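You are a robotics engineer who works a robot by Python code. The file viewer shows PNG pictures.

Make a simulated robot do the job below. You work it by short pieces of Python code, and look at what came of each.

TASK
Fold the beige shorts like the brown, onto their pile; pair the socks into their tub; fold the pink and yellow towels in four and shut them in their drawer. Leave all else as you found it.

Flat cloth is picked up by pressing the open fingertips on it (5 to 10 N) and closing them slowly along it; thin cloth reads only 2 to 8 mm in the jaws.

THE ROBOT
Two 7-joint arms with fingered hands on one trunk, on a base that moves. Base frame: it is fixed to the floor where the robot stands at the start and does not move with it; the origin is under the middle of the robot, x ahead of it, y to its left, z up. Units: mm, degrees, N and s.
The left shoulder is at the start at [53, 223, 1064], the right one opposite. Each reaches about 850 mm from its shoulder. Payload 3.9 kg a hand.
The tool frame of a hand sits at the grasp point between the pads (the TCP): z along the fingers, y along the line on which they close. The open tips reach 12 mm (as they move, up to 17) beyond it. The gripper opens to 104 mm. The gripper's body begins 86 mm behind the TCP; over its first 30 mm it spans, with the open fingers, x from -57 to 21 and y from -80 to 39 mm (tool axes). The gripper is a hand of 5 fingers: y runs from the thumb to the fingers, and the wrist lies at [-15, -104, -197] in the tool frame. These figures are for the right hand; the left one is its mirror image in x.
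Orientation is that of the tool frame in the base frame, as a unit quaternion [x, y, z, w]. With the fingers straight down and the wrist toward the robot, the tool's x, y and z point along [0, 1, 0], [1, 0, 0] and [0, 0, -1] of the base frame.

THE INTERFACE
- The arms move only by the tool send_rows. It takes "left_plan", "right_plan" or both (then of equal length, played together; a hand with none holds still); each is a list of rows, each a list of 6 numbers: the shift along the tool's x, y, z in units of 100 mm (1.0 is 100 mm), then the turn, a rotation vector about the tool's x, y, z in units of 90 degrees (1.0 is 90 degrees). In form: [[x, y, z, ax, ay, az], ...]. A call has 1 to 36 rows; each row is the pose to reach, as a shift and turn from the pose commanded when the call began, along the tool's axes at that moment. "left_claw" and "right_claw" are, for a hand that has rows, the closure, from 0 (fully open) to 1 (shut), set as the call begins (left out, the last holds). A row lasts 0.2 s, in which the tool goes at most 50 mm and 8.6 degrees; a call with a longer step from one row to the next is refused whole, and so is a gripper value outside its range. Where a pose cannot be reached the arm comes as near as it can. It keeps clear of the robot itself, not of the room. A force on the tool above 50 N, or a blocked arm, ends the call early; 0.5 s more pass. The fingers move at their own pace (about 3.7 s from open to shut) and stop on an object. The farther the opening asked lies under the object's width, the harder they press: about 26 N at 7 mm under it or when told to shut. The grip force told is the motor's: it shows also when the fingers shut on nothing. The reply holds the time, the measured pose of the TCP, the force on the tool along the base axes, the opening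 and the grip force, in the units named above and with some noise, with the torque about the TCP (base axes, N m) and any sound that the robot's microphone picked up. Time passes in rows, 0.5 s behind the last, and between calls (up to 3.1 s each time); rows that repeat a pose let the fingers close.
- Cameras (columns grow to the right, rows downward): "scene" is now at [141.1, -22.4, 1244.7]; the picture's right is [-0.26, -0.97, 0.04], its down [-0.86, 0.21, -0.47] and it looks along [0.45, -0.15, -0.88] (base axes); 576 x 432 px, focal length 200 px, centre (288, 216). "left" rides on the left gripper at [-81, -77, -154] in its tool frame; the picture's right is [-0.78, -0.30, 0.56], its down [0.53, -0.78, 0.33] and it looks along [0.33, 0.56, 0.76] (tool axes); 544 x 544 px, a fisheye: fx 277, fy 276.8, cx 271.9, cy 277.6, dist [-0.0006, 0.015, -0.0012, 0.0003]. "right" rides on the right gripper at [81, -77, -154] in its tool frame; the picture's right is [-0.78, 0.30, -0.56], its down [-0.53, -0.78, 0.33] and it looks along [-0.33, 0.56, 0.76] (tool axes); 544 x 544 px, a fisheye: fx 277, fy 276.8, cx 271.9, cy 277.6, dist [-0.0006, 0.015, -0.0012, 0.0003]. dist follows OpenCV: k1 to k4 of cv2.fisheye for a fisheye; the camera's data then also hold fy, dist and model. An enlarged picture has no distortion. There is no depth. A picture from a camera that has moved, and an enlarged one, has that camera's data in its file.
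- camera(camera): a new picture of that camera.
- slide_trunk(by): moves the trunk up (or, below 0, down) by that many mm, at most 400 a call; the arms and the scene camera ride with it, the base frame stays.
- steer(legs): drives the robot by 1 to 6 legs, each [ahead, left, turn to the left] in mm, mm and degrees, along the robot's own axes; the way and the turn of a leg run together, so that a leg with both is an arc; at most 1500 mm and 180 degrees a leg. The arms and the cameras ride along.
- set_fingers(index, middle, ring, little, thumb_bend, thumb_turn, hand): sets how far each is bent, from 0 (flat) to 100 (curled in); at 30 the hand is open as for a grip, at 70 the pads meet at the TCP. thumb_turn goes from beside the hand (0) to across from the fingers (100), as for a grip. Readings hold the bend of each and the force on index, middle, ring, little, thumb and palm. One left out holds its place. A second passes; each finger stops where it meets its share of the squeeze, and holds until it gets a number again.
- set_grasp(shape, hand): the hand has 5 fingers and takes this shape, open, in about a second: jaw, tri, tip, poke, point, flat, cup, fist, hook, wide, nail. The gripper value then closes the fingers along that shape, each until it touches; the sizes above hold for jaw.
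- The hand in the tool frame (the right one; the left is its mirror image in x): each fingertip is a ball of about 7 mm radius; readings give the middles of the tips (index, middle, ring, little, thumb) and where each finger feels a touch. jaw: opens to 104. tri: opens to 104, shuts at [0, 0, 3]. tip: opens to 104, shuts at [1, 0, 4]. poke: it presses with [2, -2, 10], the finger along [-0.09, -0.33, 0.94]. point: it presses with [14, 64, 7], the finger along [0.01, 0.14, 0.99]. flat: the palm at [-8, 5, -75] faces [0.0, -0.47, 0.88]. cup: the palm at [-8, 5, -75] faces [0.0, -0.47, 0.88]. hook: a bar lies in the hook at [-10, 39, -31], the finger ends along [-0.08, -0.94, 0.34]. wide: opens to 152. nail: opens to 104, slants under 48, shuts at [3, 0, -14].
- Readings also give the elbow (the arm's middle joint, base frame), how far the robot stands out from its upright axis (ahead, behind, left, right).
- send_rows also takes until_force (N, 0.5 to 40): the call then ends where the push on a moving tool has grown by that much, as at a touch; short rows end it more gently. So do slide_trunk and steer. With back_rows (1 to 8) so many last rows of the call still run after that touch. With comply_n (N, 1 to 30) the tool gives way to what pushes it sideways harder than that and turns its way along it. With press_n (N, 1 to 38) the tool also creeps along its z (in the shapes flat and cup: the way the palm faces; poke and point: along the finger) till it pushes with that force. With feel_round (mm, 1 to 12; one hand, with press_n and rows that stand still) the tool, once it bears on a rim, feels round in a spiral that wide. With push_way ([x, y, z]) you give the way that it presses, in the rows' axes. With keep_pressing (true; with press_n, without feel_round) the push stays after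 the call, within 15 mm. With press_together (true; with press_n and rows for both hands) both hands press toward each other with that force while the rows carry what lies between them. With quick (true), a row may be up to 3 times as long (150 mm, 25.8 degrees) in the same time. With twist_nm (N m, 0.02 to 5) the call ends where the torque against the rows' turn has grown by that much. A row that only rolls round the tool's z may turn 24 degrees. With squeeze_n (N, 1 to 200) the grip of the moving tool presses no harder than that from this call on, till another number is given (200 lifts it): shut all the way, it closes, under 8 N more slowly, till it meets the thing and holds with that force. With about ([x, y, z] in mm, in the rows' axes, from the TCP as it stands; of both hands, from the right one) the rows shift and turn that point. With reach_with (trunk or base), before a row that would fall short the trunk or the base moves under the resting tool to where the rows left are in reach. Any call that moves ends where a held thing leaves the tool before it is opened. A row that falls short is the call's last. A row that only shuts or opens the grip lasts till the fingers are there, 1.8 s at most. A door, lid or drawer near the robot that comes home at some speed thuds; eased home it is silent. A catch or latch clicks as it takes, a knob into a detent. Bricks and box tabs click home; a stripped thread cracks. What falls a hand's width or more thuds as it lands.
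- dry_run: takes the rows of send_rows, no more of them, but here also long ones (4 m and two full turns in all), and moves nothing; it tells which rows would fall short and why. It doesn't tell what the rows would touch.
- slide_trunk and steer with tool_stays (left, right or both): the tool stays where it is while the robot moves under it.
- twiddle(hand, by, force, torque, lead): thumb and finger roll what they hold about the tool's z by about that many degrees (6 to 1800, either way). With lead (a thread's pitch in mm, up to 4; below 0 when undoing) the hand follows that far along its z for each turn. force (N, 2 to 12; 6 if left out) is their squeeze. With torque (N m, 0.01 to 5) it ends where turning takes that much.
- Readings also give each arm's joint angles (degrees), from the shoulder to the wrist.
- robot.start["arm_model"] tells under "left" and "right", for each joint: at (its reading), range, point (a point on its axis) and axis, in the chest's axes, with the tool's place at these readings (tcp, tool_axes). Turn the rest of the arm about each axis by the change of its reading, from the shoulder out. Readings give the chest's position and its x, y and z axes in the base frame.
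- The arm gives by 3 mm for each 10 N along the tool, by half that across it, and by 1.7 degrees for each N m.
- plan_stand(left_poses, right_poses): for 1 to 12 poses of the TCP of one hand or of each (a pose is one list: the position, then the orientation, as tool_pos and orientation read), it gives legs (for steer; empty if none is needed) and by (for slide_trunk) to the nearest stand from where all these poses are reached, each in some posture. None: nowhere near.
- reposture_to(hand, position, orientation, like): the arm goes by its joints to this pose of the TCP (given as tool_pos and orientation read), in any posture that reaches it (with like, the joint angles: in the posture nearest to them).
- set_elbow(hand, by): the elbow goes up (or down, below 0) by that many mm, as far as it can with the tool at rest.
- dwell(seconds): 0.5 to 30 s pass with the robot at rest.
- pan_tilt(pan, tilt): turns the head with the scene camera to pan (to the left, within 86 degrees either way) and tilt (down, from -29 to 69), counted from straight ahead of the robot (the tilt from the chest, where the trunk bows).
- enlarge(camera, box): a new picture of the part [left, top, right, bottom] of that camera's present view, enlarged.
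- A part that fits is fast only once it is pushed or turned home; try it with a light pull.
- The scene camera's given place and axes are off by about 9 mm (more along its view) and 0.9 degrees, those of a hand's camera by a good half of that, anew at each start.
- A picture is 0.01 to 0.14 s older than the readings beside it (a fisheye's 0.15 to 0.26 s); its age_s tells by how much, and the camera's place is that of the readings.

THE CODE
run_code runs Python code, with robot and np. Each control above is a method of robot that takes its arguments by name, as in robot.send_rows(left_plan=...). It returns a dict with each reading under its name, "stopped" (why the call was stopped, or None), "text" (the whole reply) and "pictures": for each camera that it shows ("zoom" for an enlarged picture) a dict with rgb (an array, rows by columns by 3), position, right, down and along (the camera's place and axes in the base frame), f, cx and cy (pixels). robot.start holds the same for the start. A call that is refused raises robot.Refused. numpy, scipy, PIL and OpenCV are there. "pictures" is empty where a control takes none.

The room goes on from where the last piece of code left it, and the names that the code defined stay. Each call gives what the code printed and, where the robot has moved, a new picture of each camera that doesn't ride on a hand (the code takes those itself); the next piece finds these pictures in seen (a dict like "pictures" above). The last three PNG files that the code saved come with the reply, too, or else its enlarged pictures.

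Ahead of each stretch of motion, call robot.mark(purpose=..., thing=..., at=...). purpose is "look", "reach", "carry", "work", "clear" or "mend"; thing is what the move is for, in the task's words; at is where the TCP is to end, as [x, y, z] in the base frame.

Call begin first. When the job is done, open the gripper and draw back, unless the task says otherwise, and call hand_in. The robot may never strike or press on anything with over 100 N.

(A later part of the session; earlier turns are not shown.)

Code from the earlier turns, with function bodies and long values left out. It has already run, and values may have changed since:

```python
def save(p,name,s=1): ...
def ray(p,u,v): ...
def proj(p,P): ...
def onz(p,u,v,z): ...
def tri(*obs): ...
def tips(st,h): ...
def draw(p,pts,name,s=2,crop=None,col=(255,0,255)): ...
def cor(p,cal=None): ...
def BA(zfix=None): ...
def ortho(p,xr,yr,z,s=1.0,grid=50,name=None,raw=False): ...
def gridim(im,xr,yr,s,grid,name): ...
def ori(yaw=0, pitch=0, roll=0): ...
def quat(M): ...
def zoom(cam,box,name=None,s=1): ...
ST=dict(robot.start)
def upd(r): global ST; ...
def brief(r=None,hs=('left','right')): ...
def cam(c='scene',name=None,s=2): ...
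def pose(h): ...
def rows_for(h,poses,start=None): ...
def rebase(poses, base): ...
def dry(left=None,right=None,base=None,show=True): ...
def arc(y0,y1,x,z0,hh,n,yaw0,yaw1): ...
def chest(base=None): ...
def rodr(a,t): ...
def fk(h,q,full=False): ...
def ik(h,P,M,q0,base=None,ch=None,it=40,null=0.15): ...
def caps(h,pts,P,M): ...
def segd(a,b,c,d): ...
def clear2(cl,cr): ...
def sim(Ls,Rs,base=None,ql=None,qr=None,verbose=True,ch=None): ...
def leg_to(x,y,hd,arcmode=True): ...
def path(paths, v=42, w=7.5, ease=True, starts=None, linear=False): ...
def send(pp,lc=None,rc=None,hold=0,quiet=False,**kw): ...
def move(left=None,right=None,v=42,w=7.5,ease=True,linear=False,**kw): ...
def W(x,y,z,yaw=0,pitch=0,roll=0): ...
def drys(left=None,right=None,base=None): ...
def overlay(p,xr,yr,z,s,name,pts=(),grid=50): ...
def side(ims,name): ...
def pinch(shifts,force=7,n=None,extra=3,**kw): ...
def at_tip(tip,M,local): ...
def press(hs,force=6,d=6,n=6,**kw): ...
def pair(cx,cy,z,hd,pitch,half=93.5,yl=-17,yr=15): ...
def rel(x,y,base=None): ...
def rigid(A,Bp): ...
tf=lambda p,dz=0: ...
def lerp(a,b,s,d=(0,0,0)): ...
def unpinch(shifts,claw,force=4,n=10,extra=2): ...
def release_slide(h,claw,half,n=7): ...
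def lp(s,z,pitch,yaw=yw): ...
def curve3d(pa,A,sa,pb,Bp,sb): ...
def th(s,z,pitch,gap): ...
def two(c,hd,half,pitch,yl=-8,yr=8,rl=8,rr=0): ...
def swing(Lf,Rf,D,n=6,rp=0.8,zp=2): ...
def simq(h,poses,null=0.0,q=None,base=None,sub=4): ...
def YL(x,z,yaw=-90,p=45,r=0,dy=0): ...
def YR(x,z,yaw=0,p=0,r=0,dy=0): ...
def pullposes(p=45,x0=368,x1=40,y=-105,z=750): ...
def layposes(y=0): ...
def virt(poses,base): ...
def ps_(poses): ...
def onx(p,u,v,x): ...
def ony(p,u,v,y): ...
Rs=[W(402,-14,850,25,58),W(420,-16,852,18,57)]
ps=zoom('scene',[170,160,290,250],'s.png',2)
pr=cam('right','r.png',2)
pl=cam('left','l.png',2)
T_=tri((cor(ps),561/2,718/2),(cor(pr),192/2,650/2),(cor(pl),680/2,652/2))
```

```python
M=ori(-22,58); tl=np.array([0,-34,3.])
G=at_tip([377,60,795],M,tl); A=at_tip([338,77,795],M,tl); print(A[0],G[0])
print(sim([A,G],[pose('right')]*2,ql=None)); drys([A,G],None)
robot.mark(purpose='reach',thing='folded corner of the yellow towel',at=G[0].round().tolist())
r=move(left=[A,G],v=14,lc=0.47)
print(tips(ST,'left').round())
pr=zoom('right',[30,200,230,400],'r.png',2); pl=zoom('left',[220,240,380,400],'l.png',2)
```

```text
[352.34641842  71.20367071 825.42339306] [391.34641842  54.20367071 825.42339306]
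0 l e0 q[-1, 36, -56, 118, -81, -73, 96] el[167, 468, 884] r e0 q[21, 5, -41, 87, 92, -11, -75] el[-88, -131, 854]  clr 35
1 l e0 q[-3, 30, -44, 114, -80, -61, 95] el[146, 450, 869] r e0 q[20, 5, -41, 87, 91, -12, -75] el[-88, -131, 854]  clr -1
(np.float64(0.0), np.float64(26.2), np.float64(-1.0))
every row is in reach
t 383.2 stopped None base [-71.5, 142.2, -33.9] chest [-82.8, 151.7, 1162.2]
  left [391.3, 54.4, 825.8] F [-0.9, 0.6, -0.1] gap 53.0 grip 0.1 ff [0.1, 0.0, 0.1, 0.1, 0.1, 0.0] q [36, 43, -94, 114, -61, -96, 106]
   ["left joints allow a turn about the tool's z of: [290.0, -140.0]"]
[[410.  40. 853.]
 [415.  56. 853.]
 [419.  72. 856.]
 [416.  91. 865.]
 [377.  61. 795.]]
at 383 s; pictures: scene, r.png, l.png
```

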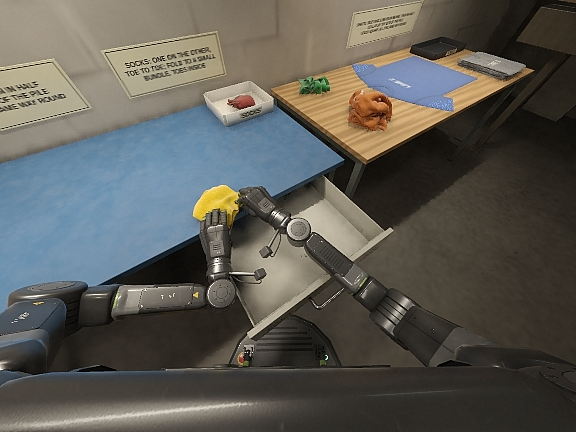

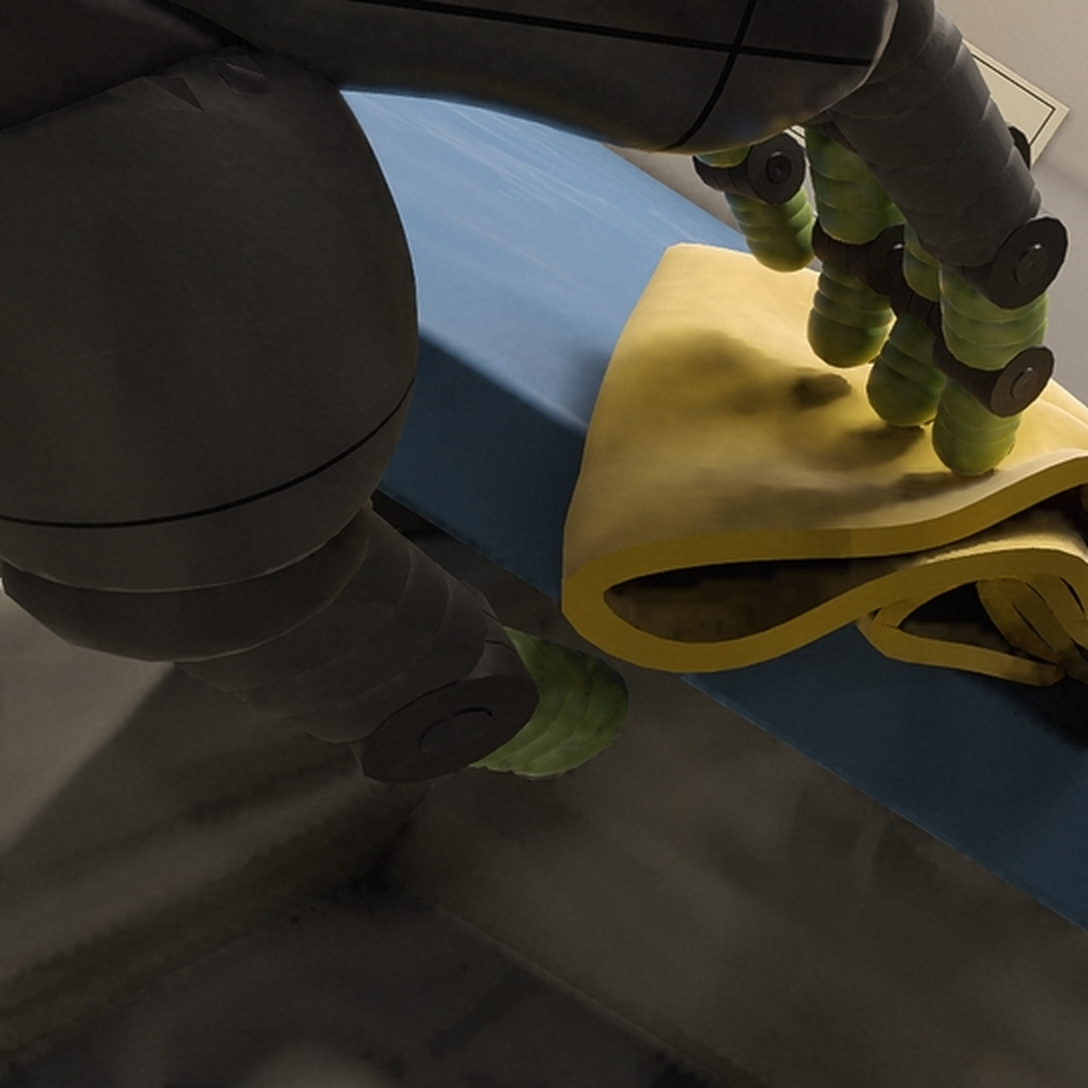

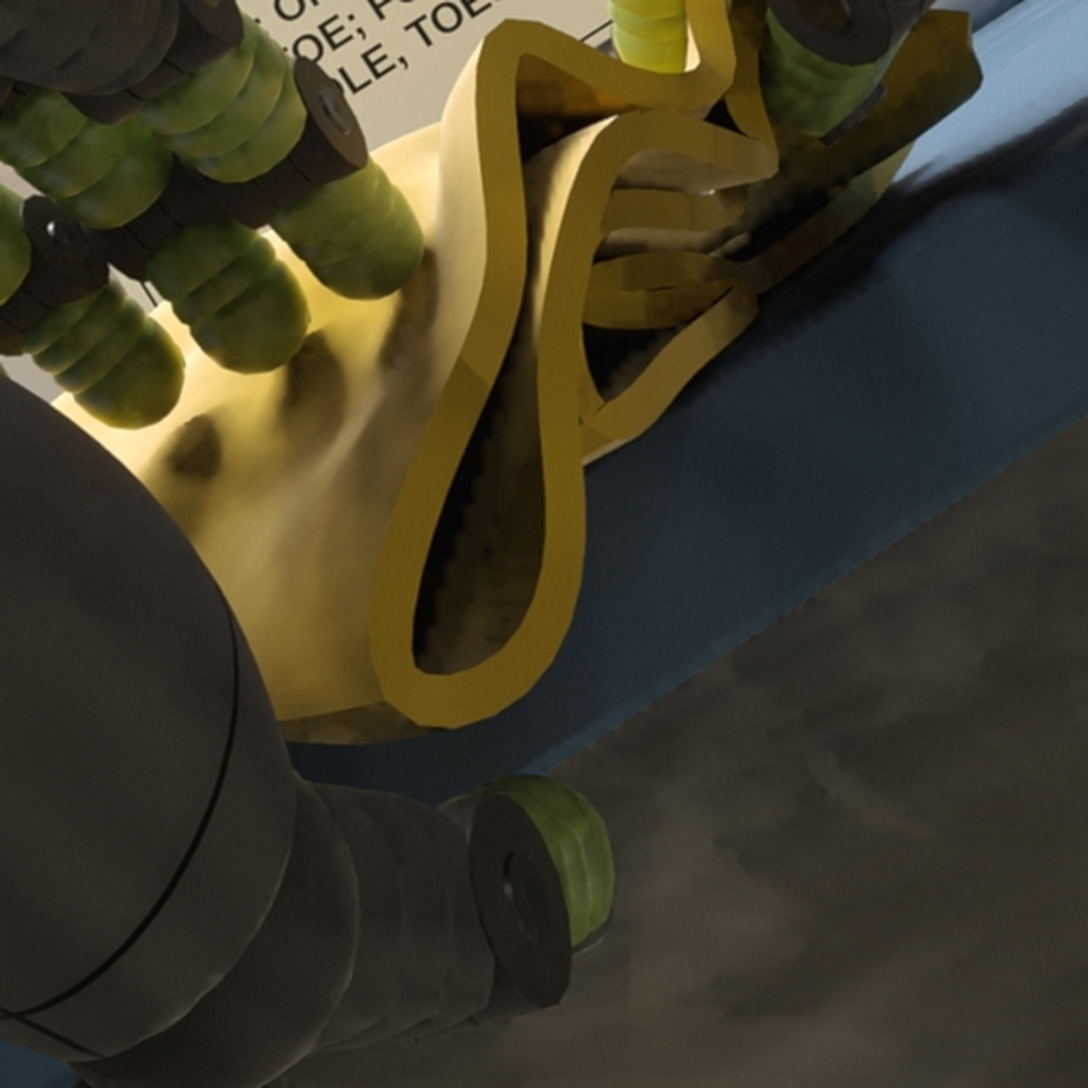

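```python
P,M=pose('left'); d=np.array([-18,7,7])
r=send({'left':[(P+d*min(1,(i+1)/9),M) for i in range(13)]},lc=1.0)
pr=zoom('right',[30,200,330,400],'r.png',2); pl=zoom('left',[220,200,420,400],'l.png',2)
ps=zoom('scene',[170,160,290,250],'s.png',2)
print(pose('left')[0],pose('right')[0],np.linalg.norm(pose('left')[0]-pose('right')[0]))
```

```text
t 386.2 stopped None base [-71.5, 142.2, -33.9] chest [-83.0, 151.8, 1163.1]
  left [373.2, 61.4, 832.3] F [0.3, 0.4, 0.5] gap 0.0 grip 26.1 ff [0.0, 0.0, 0.1, 0.0, 0.0, 0.0] q [36, 43, -95, 117, -63, -98, 105]
   ['left_mean force: [0.05, 0.52, 0.19]', 'right_mean force: [-0.04, -0.01, 0.73]', "left joints allow a turn about the tool's z of: [280.0, -140.0]"]
[373.2  61.4 832.3] [419.7 -15.8 851.9] 92.2293337284836
at 386 s; pictures: scene, r.png, l.png, s.png
```

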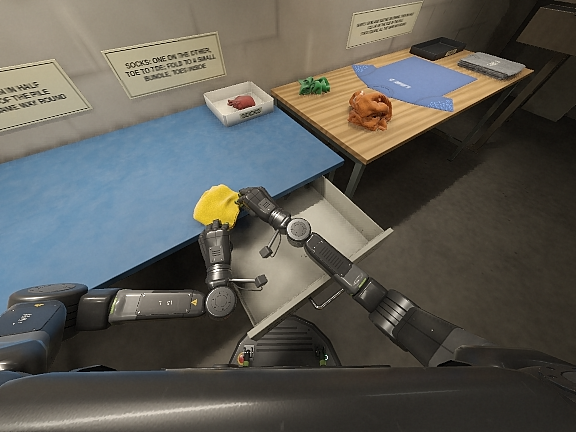

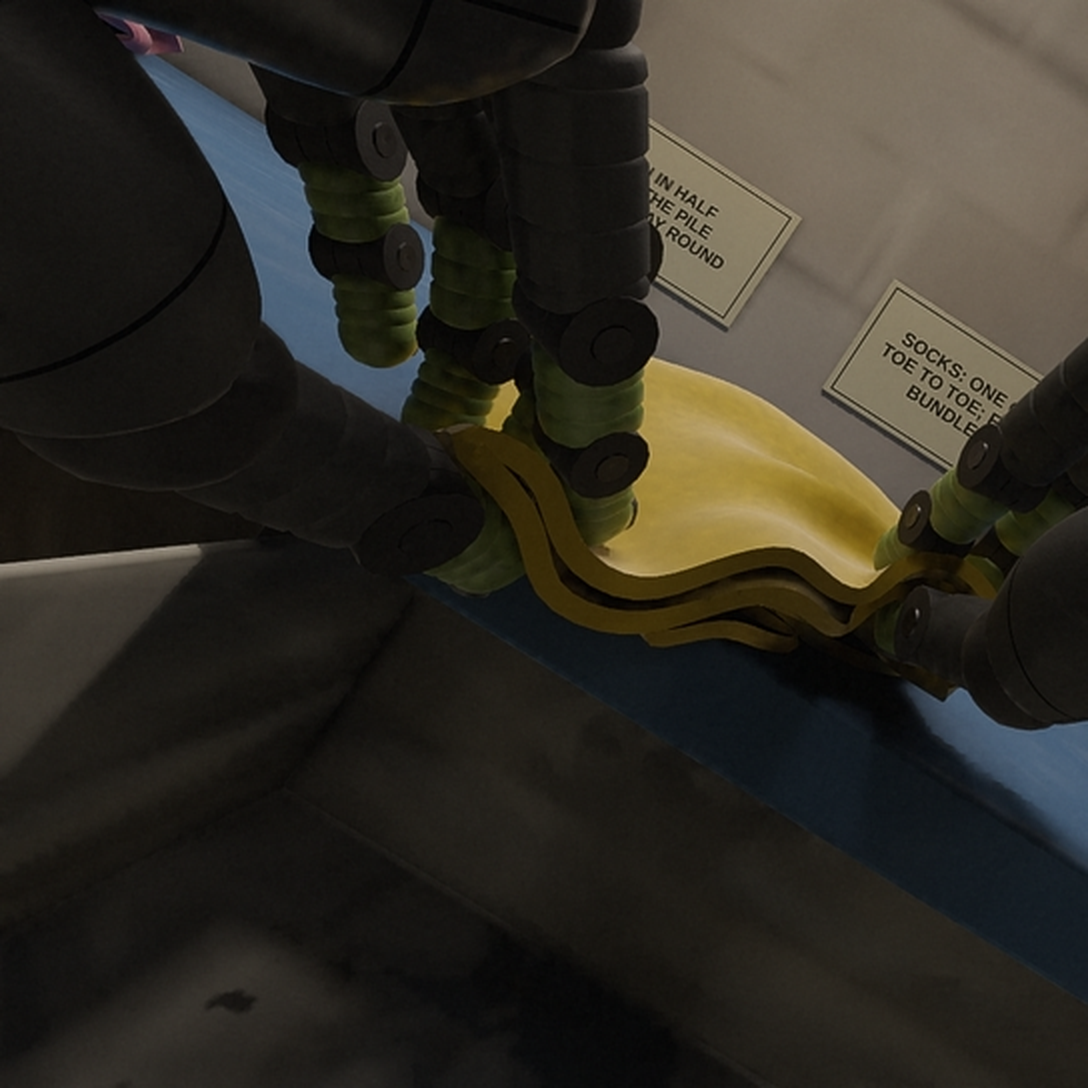

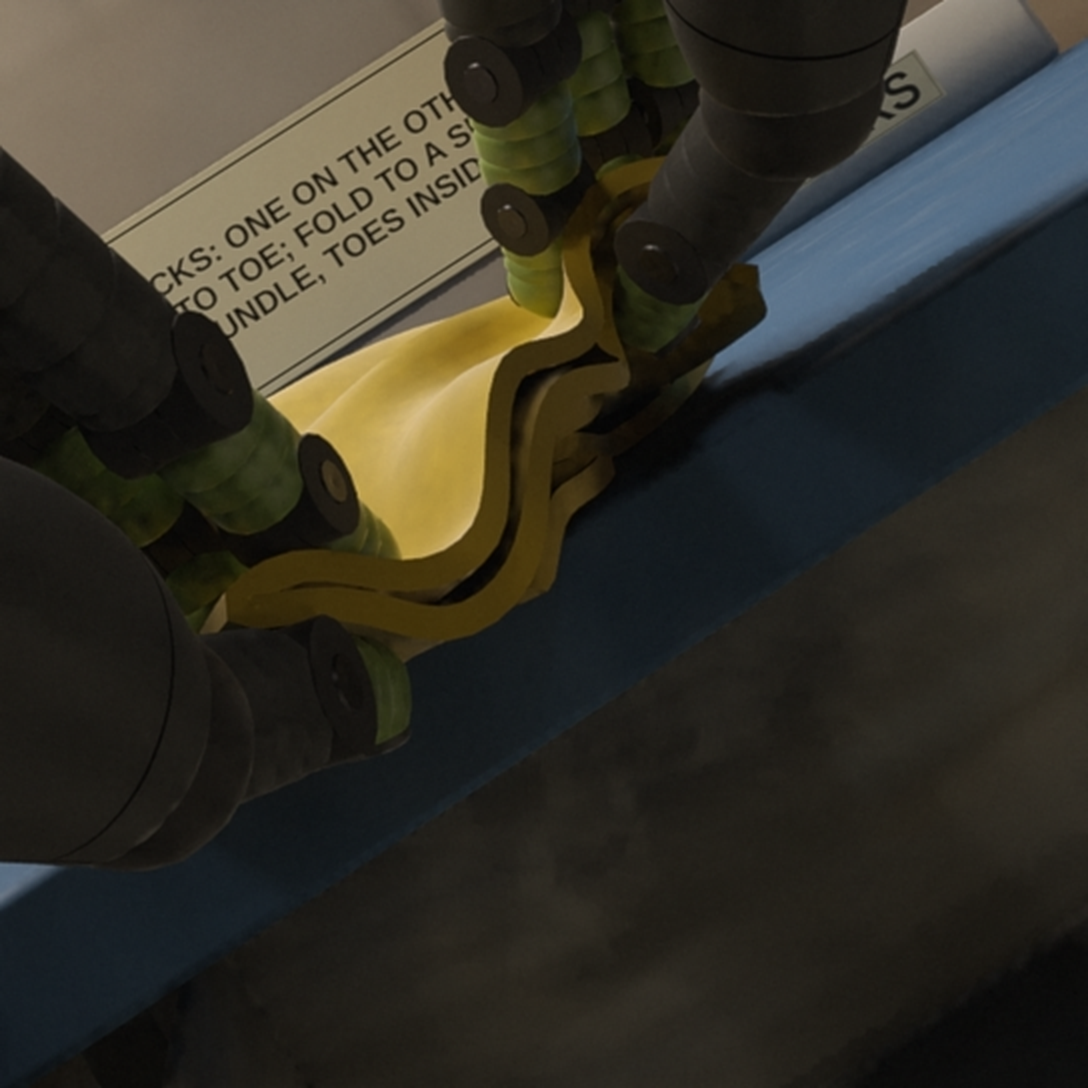

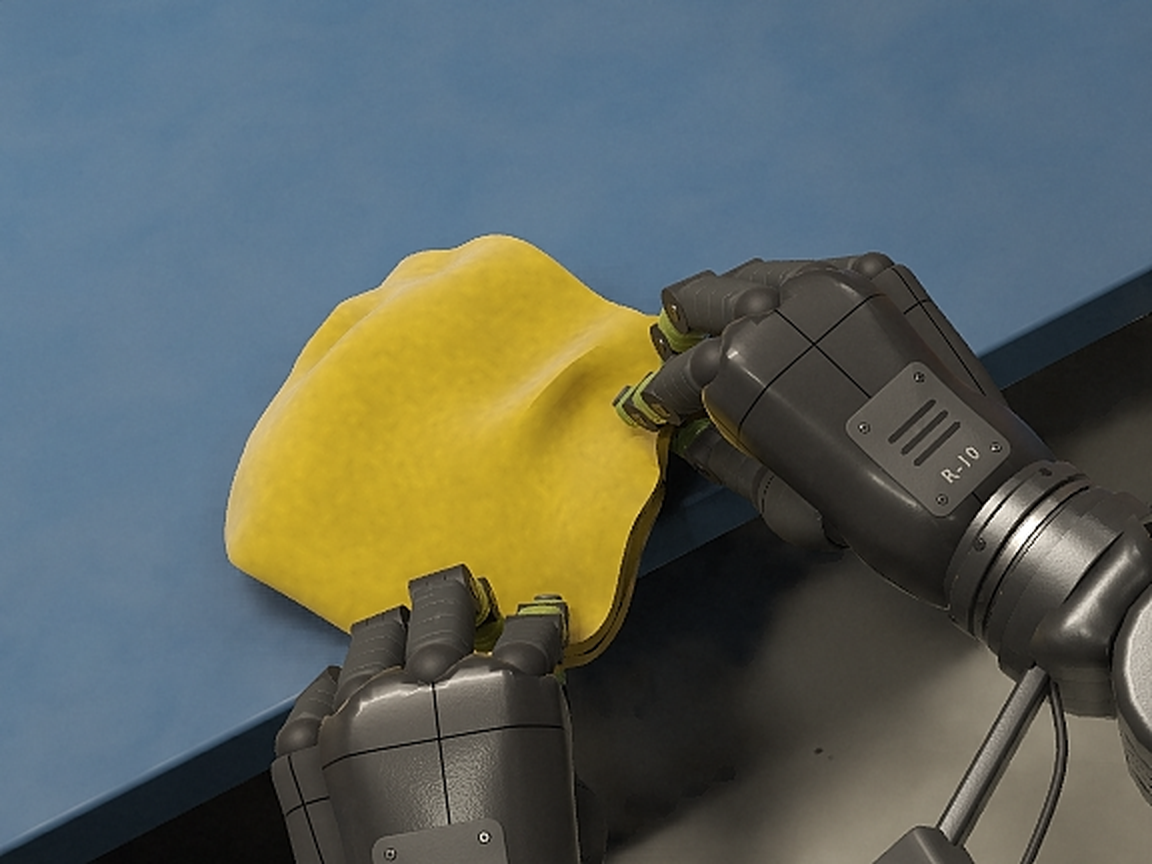

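```python
def pp2(c,yaw,pitch,rl=-38,rr=24,h=53,dz=0,dx=0):
    c=np.array(c,float); n=np.array([-np.sin(np.radians(yaw)),np.cos(np.radians(yaw)),0]); f=np.array([n[1],-n[0],0])
    o=n*h+np.array([0,0,dz/2])+f*dx/2
    return (c+o,ori(yaw,pitch,rl)),(c-o,ori(yaw,pitch,rr))
def unz(l): return [a for a,b in l],[b for a,b in l]
Ls,Rs=unz([pp2((390,15,880),18,55,-45,18,49),pp2((380,-25,950),0,45,-42,24,51),pp2((360,-95,1030),-18,32,-40,24,52),pp2((330,-158,1085),-34,20,-38,24,53)])
print(sim(Ls,Rs)); simq('right',Rs,0.0); simq('left',Ls,0.0); drys(Ls,Rs)
B2=(-140,-190,0)
Ld,Rd=unz([pp2((360,-215,1085),0,20),pp2((365,-215,960),0,20),pp2((260,-215,900),0,20),pp2((185,-215,835),0,10),pp2((260,-215,790),0,0),pp2((325,-215,712),0,-10)])
print(sim(Ld,Rd,base=B2,ql=[50,40,-40,110,40,-50,30],qr=[50,40,-40,110,40,-50,30]))
```

```text
0 l e0 q[-1, 32, -49, 120, -82, -71, 115] el[157, 456, 876] r e0 q[25, 6, -33, 84, 98, -34, -67] el[-72, -153, 866]  clr 64
1 l e0 q[-3, 29, -30, 136, -46, -51, 88] el[147, 447, 869] r e0 q[31, 20, -40, 107, 46, -29, 7] el[-96, -225, 893]  clr 69
2 l e0 q[26, 30, -30, 137, 3, -68, 69] el[268, 371, 902] r e0 q[43, 26, -37, 122, 28, -61, 45] el[-79, -280, 944]  clr 71
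3 l e0 q[58, 32, -43, 123, 36, -71, 73] el[365, 320, 1010] r e0 q[66, 40, -47, 125, 39, -80, 71] el[-87, -352, 1056]  clr 70
(np.float64(0.0), np.float64(7.2), np.float64(64.0))
r 0 [31, 13, -44, 84, 113, -25, -72] [-73, -196, 884]
r 0 [77, 35, -101, 107, 140, 24, -48] [-48, -347, 1083]
r 19 [131, 25, -145, 122, 163, 42, -17] [-37, -296, 1336]
r 269 [163, 12, -146, 133, 163, 31, 12] [-101, -173, 1459]
l 0 [34, 43, -91, 120, -66, -102, 124] [297, 418, 944]
l 0 [45, 53, -86, 136, -45, -84, 121] [331, 445, 1004]
l 0 [65, 53, -75, 137, -2, -67, 111] [370, 418, 1066]
l 0 [83, 45, -74, 123, 38, -55, 95] [396, 364, 1125]
every row is in reach
0 l e0 q[58, 33, -44, 123, 36, -70, 74] el[123, 204, 1014] r e0 q[67, 41, -49, 125, 40, -79, 72] el[123, -613, 1064]  clr 70
1 l e0 q[39, 33, -44, 119, 23, -55, 69] el[61, 202, 942] r e0 q[46, 41, -50, 123, 22, -65, 71] el[72, -613, 986]  clr 70
2 l e0 q[15, 34, -42, 133, 6, -54, 69] el[-44, 207, 891] r e0 q[21, 42, -45, 139, 4, -67, 72] el[-22, -619, 927]  clr 70
3 l e0 q[1, 34, -42, 136, 2, -53, 70] el[-113, 210, 883] r e0 q[5, 41, -44, 142, 0, -67, 70] el[-91, -617, 908]  clr 70
4 l e0 q[15, 32, -43, 118, 21, -53, 67] el[-41, 196, 885] r e0 q[19, 38, -44, 122, 19, -65, 65] el[-25, -599, 909]  clr 70
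5 l e0 q[27, 26, -48, 92, 38, -46, 58] el[17, 167, 892] r e0 q[30, 31, -50, 96, 33, -57, 57] el[28, -566, 911]  clr 70
(np.float64(0.0), np.float64(2.4), np.float64(70.0))
at 386 s; pictures: scene
```

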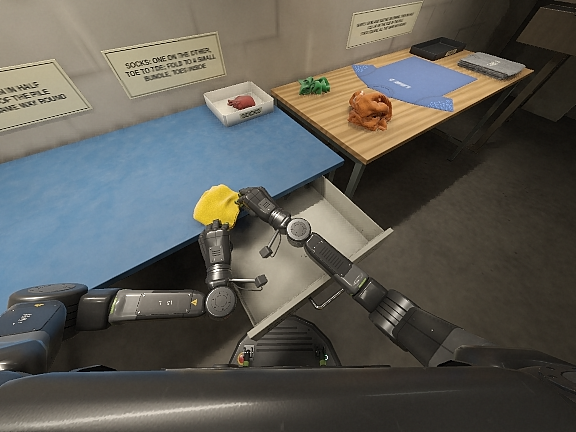

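```python
Ls,Rs=unz([pp2((395,15,875),22,48,-45,18,49),pp2((405,-10,920),14,28,-42,24,51),pp2((400,-60,990),-5,18,-40,24,52),pp2((345,-168,1085),-34,18,-38,24,53)])
simq('right',Rs,0.0); simq('right',Rs,0.05); simq('left',Ls,0.0); print(sim(Ls,Rs,verbose=False)); drys(Ls,Rs)
```

```text
r 0 [40, 16, -54, 81, 112, -25, -61] [-48, -231, 916]
r 0 [71, 25, -83, 87, 92, -19, 0] [-5, -314, 1052]
r 0 [80, 32, -81, 101, 57, -38, 54] [-28, -342, 1105]
r 0 [87, 47, -72, 120, 46, -66, 82] [-104, -374, 1145]
r 0 [36, 13, -47, 81, 103, -30, -58] [-50, -211, 902]
r 0 [54, 20, -58, 87, 78, -36, -4] [-17, -274, 975]
r 0 [61, 25, -55, 101, 53, -54, 38] [-24, -306, 1015]
r 0 [68, 39, -48, 120, 42, -78, 69] [-78, -352, 1064]
l 0 [33, 41, -87, 121, -60, -105, 124] [292, 409, 935]
l 0 [39, 46, -74, 135, -30, -97, 122] [319, 421, 970]
l 0 [54, 52, -63, 136, 8, -78, 112] [354, 428, 1033]
l 0 [74, 41, -62, 118, 42, -59, 84] [392, 345, 1088]
(np.float64(0.0), np.float64(8.2), np.float64(64.0))
every row is in reach
at 386 s; pictures: scene
```

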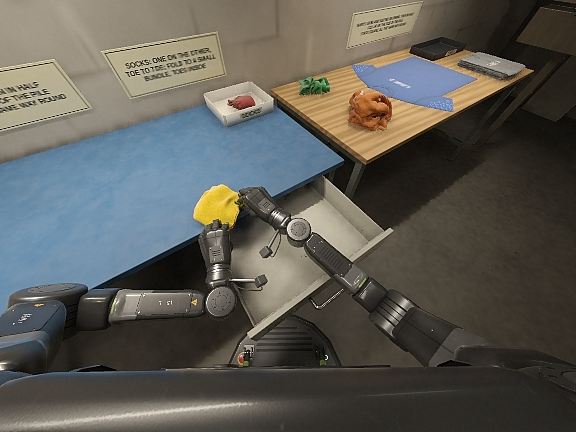

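```python
Ls[-1],Rs[-1]=pp2((335,-160,1100),-34,18,-38,24,53)
robot.mark(purpose='carry',thing='halved yellow towel to its drawer',at=Rs[-1][0].round().tolist())
r=move(left=Ls,right=Rs,v=26,w=6)
ps=zoom('scene',[200,70,380,290],'s.png',2)
pr=cam('right','r.png',2); pl=cam('left','l.png',2)
```

```text
t 391.5 stopped None base [-71.5, 142.2, -33.9] chest [-82.5, 150.0, 1162.5]
  left [365.3, -115.9, 1099.5] F [-0.5, 0.2, -0.4] gap 0.0 grip 25.8 ff [0.0, 0.0, 0.0, 0.1, 0.0, 0.0] q [71, 39, -54, 121, 43, -66, 81]
  right [306.3, -203.2, 1100.2] F [0.1, 0.1, 0.0] gap 0.0 grip 26.2 ff [0.1, 0.0, 0.0, 0.0, 0.0, 0.1] q [89, 47, -70, 123, 48, -70, 83]
   ["left joints allow a turn about the tool's z of: [40.0, -110.0]", "right joints allow a turn about the tool's z of: [100.0, -230.0]"]
at 392 s; pictures: scene, s.png, r.png, l.png
```

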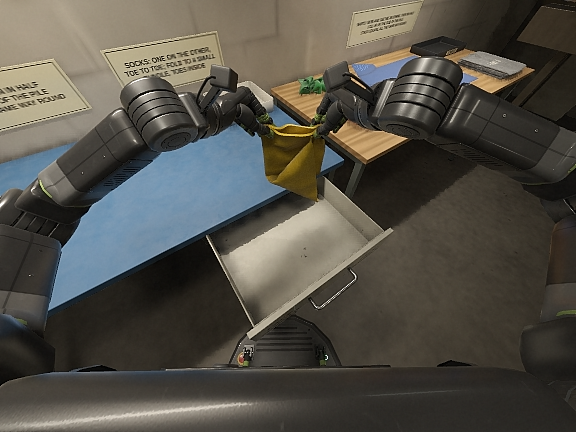

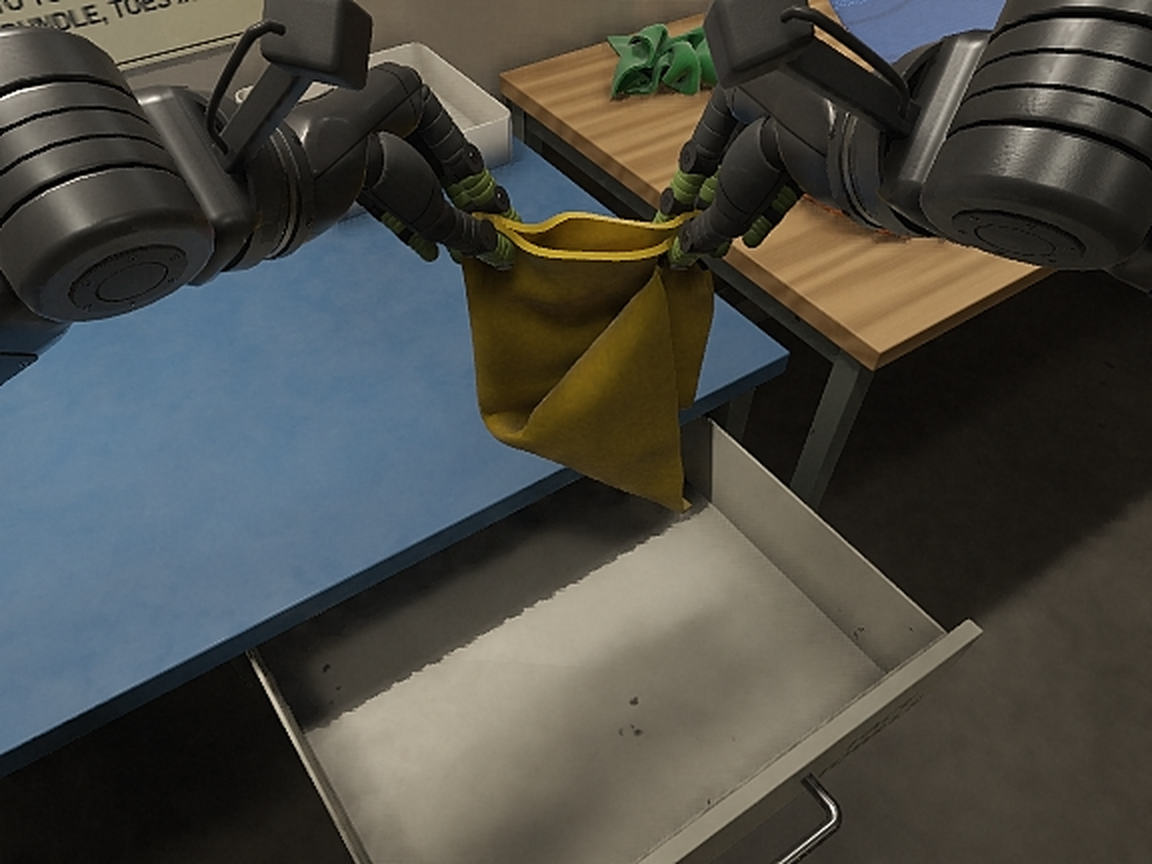

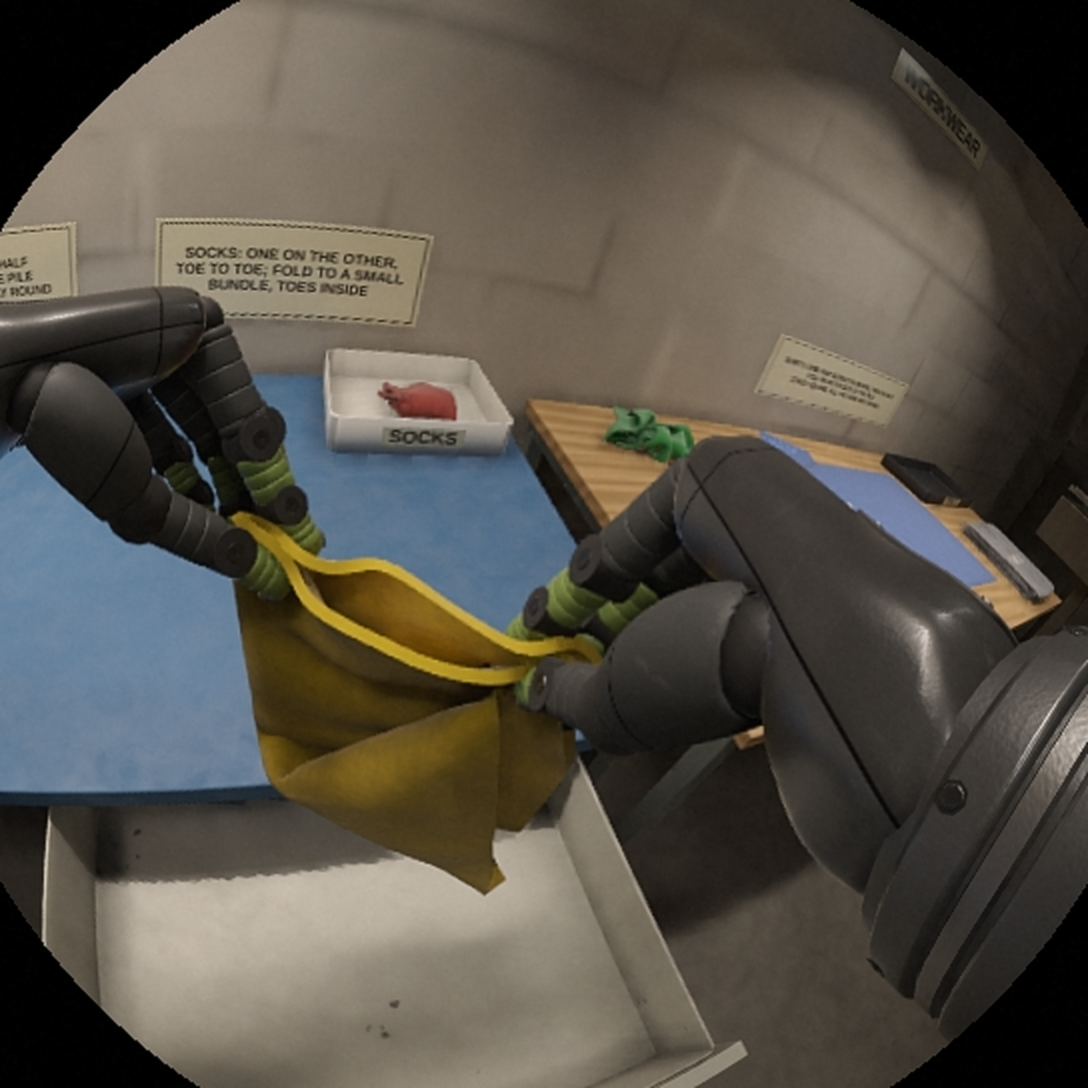

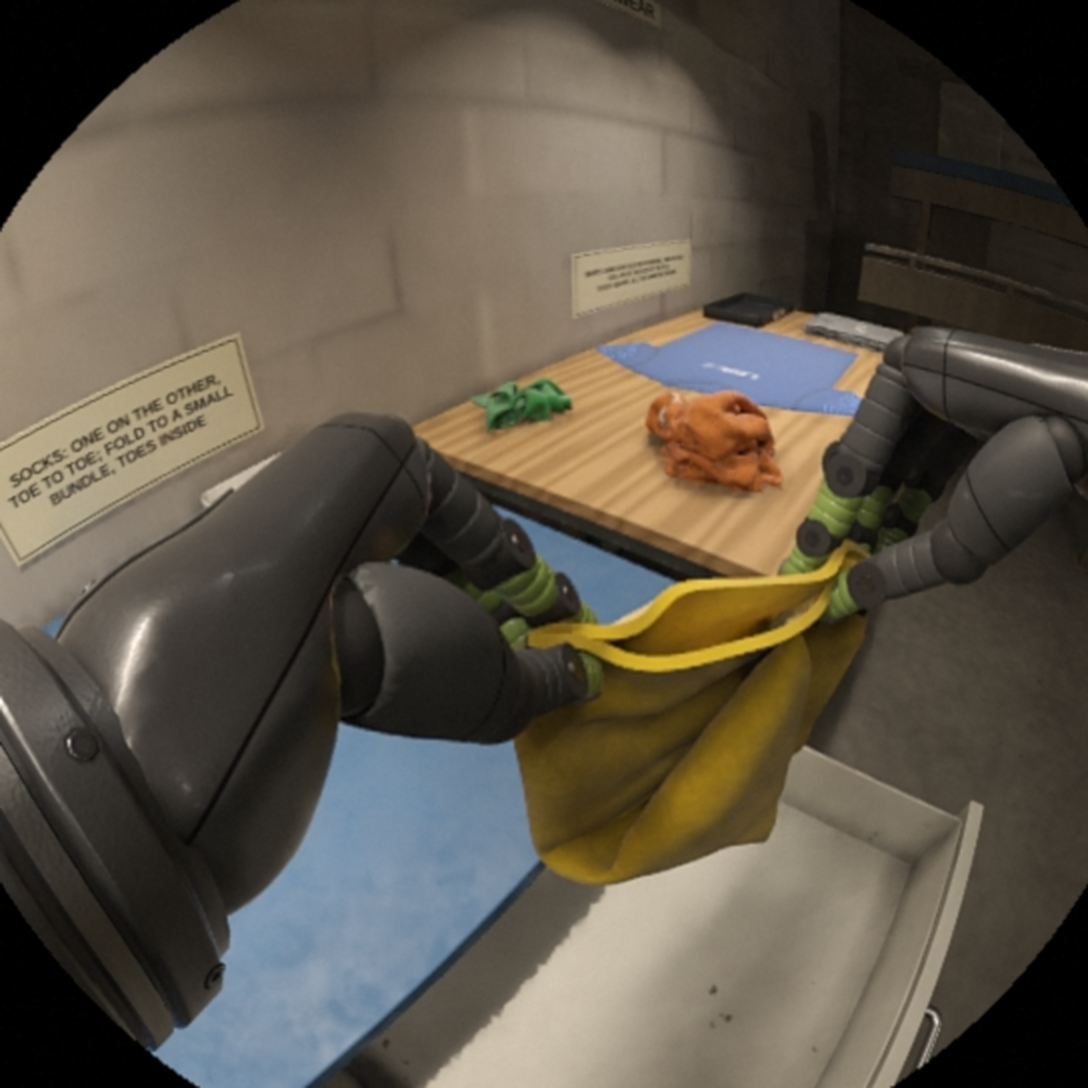

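```python
za=zoom('right',[215,300,315,400],'za.png',2)
zb=zoom('left',[370,260,460,350],'zb.png',2)
zc=zoom('scene',[295,115,335,150],'zc.png',2)
```

```text
at 392 s; pictures: za.png, zb.png, zc.png
```

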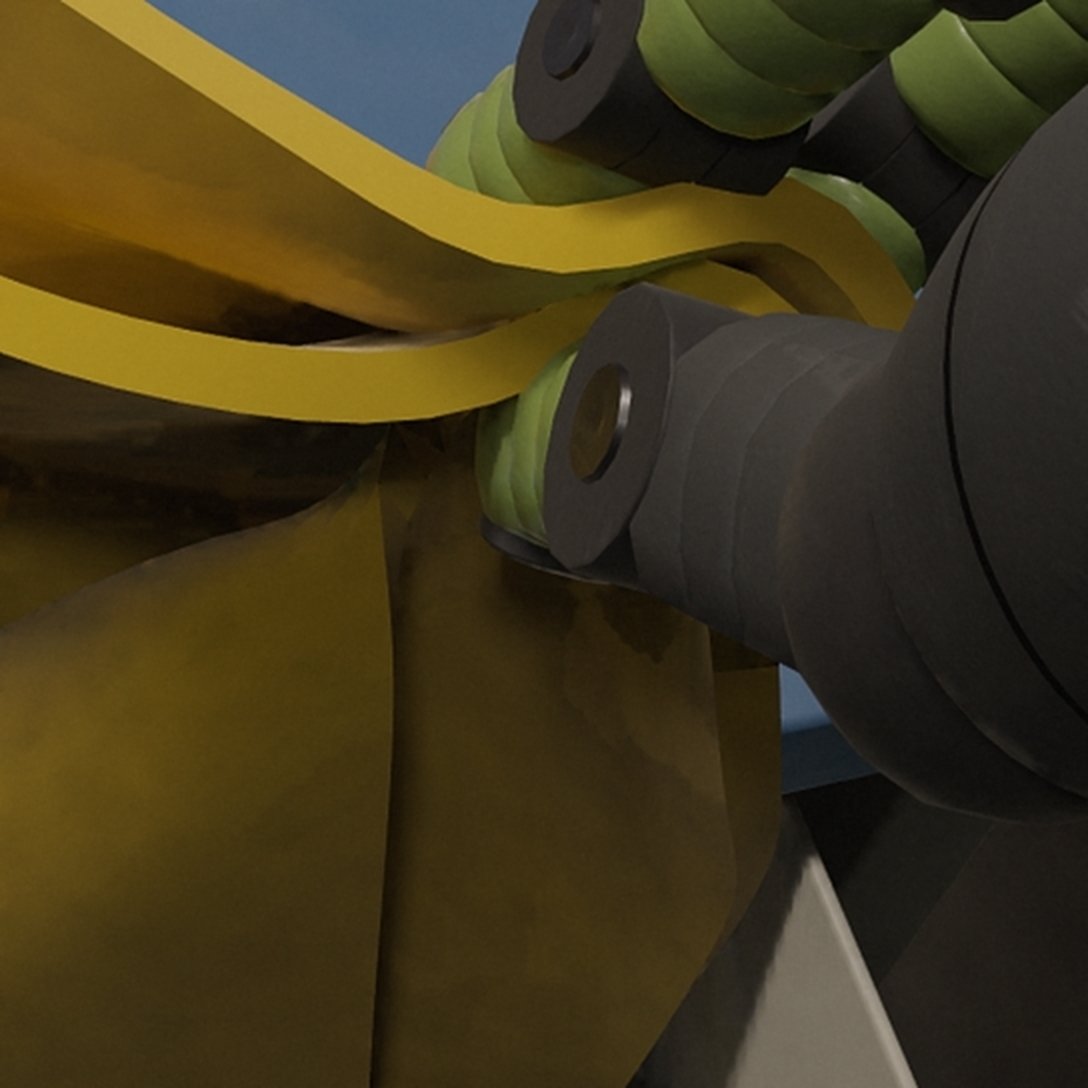

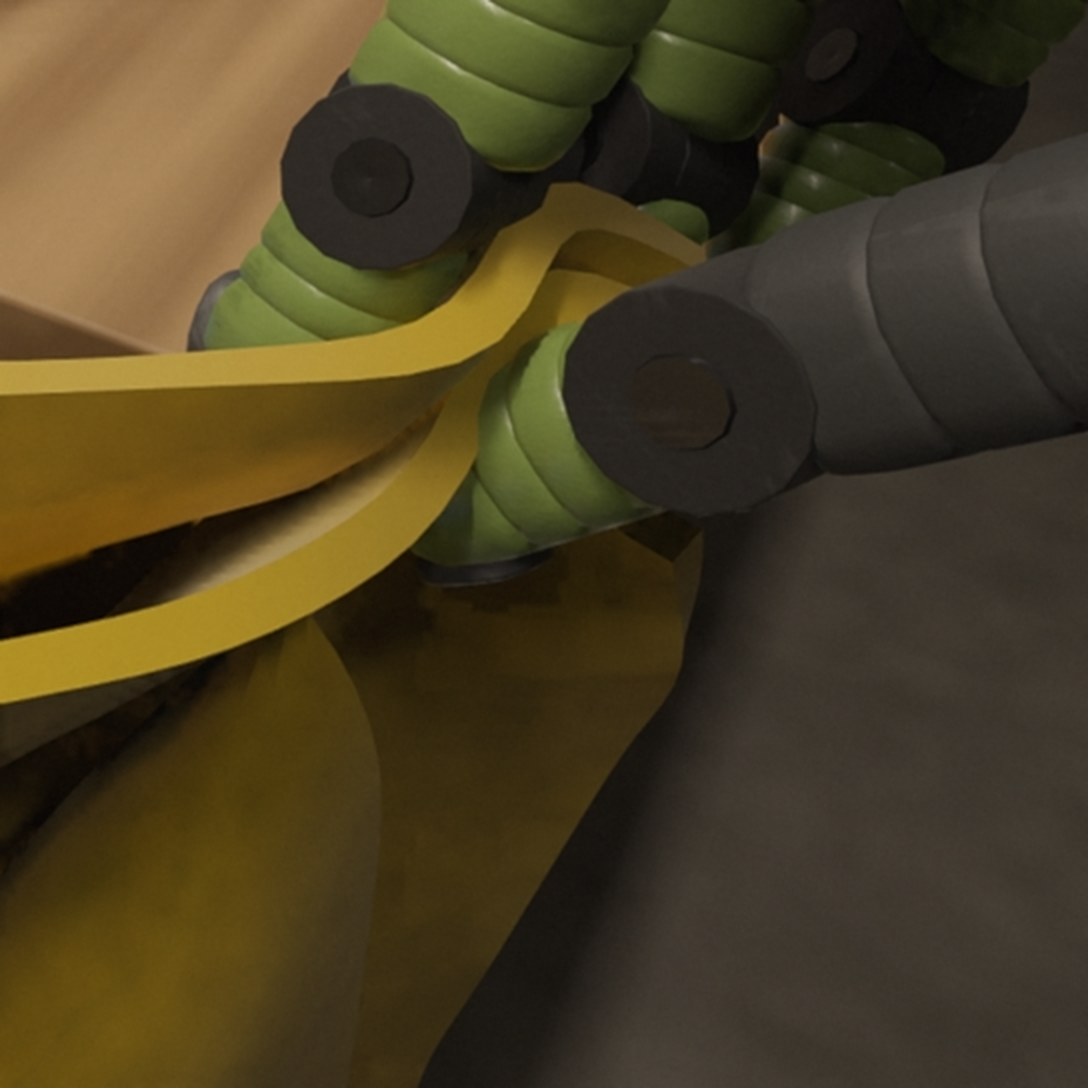

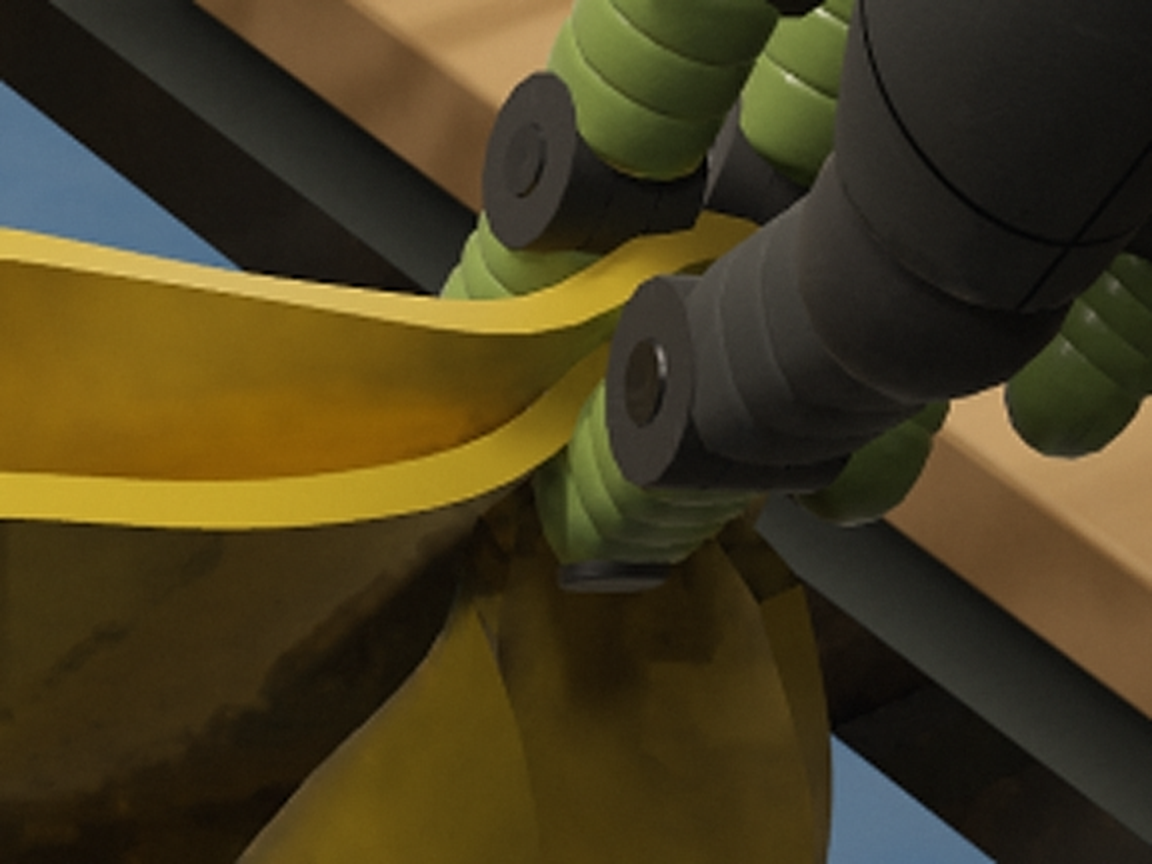

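```python
Ls,Rs=unz([pp2((450,-135,1085),-26,22),pp2((510,-115,1020),-18,28),pp2((470,-105,935),-12,40),pp2((392,-100,872),-10,52)])
print(sim(Ls,Rs)); simq('right',Rs,0.0); simq('left',Ls,0.0); drys(Ls,Rs)
```

```text
0 l e0 q[63, 44, -48, 112, 40, -57, 73] el[378, 372, 1051] r e0 q[80, 28, -64, 99, 42, -60, 66] el[-9, -334, 1102]  clr 70
1 l e0 q[46, 41, -38, 108, 22, -49, 72] el[344, 384, 987] r e0 q[70, 19, -61, 84, 37, -42, 51] el[22, -294, 1046]  clr 70
2 l e0 q[19, 28, -28, 114, -16, -40, 74] el[235, 381, 882] r e0 q[51, 23, -57, 89, 24, -22, 46] el[-40, -282, 964]  clr 70
3 l e0 q[-5, 7, -19, 112, -60, -16, 84] el[70, 356, 835] r e0 q[28, 27, -47, 94, 10, -1, 42] el[-133, -248, 898]  clr 70
(np.float64(0.0), np.float64(29.8), np.float64(70.0))
r 0 [87, 31, -74, 99, 44, -55, 73] [-16, -343, 1137]
r 0 [80, 23, -78, 84, 38, -36, 65] [19, -314, 1097]
r 0 [59, 27, -70, 89, 10, -19, 70] [-35, -306, 999]
r 0 [29, 28, -48, 94, -14, -1, 66] [-132, -251, 900]
l 0 [67, 46, -52, 112, 40, -55, 76] [382, 379, 1066]
l 0 [55, 47, -51, 108, 20, -46, 83] [361, 401, 1027]
l 0 [31, 41, -47, 114, -24, -46, 99] [297, 411, 940]
l 0 [12, 32, -48, 112, -66, -45, 113] [212, 416, 880]
every row is in reach
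at 392 s; pictures: scene
```

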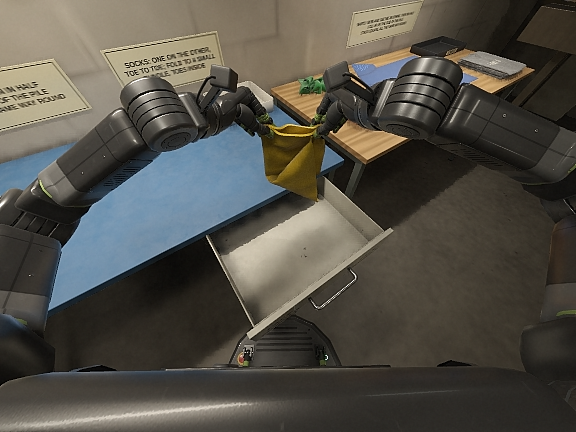

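```python
Ls,Rs=unz([pp2((450,-135,1085),-26,22),pp2((510,-115,1020),-18,26),pp2((470,-105,935),-12,35),pp2((390,-100,860),-8,44)])
robot.mark(purpose='mend',thing='yellow towel: free the caught corner',at=Rs[-1][0].round().tolist())
r=move(left=Ls,right=Rs,v=30,w=6)
ps=zoom('scene',[220,130,340,220],'s.png',2)
za=zoom('right',[195,280,335,420],'za.png',2)
zb=zoom('left',[260,240,470,450],'zb.png',2)
```

```text
t 396.3 stopped None base [-71.5, 142.2, -33.9] chest [-83.2, 150.7, 1162.4]
  left [397.7, -47.8, 860.7] F [0.0, 0.9, 0.0] gap 0.0 grip 25.7 ff [0.0, 0.0, 0.0, 0.0, 0.0, 0.0] q [15, 33, -50, 114, -54, -51, 108]
  right [381.2, -152.0, 860.5] F [0.2, -0.1, 0.8] gap 0.0 grip 25.6 ff [0.0, 0.0, 0.1, 0.0, 0.0, 0.0] q [38, 33, -59, 95, 1, -8, 63]
   ["left joints allow a turn about the tool's z of: [150.0, -90.0]", "right joints allow a turn about the tool's z of: [100.0, -280.0]"]
at 397 s; pictures: scene, s.png, za.png, zb.png
```

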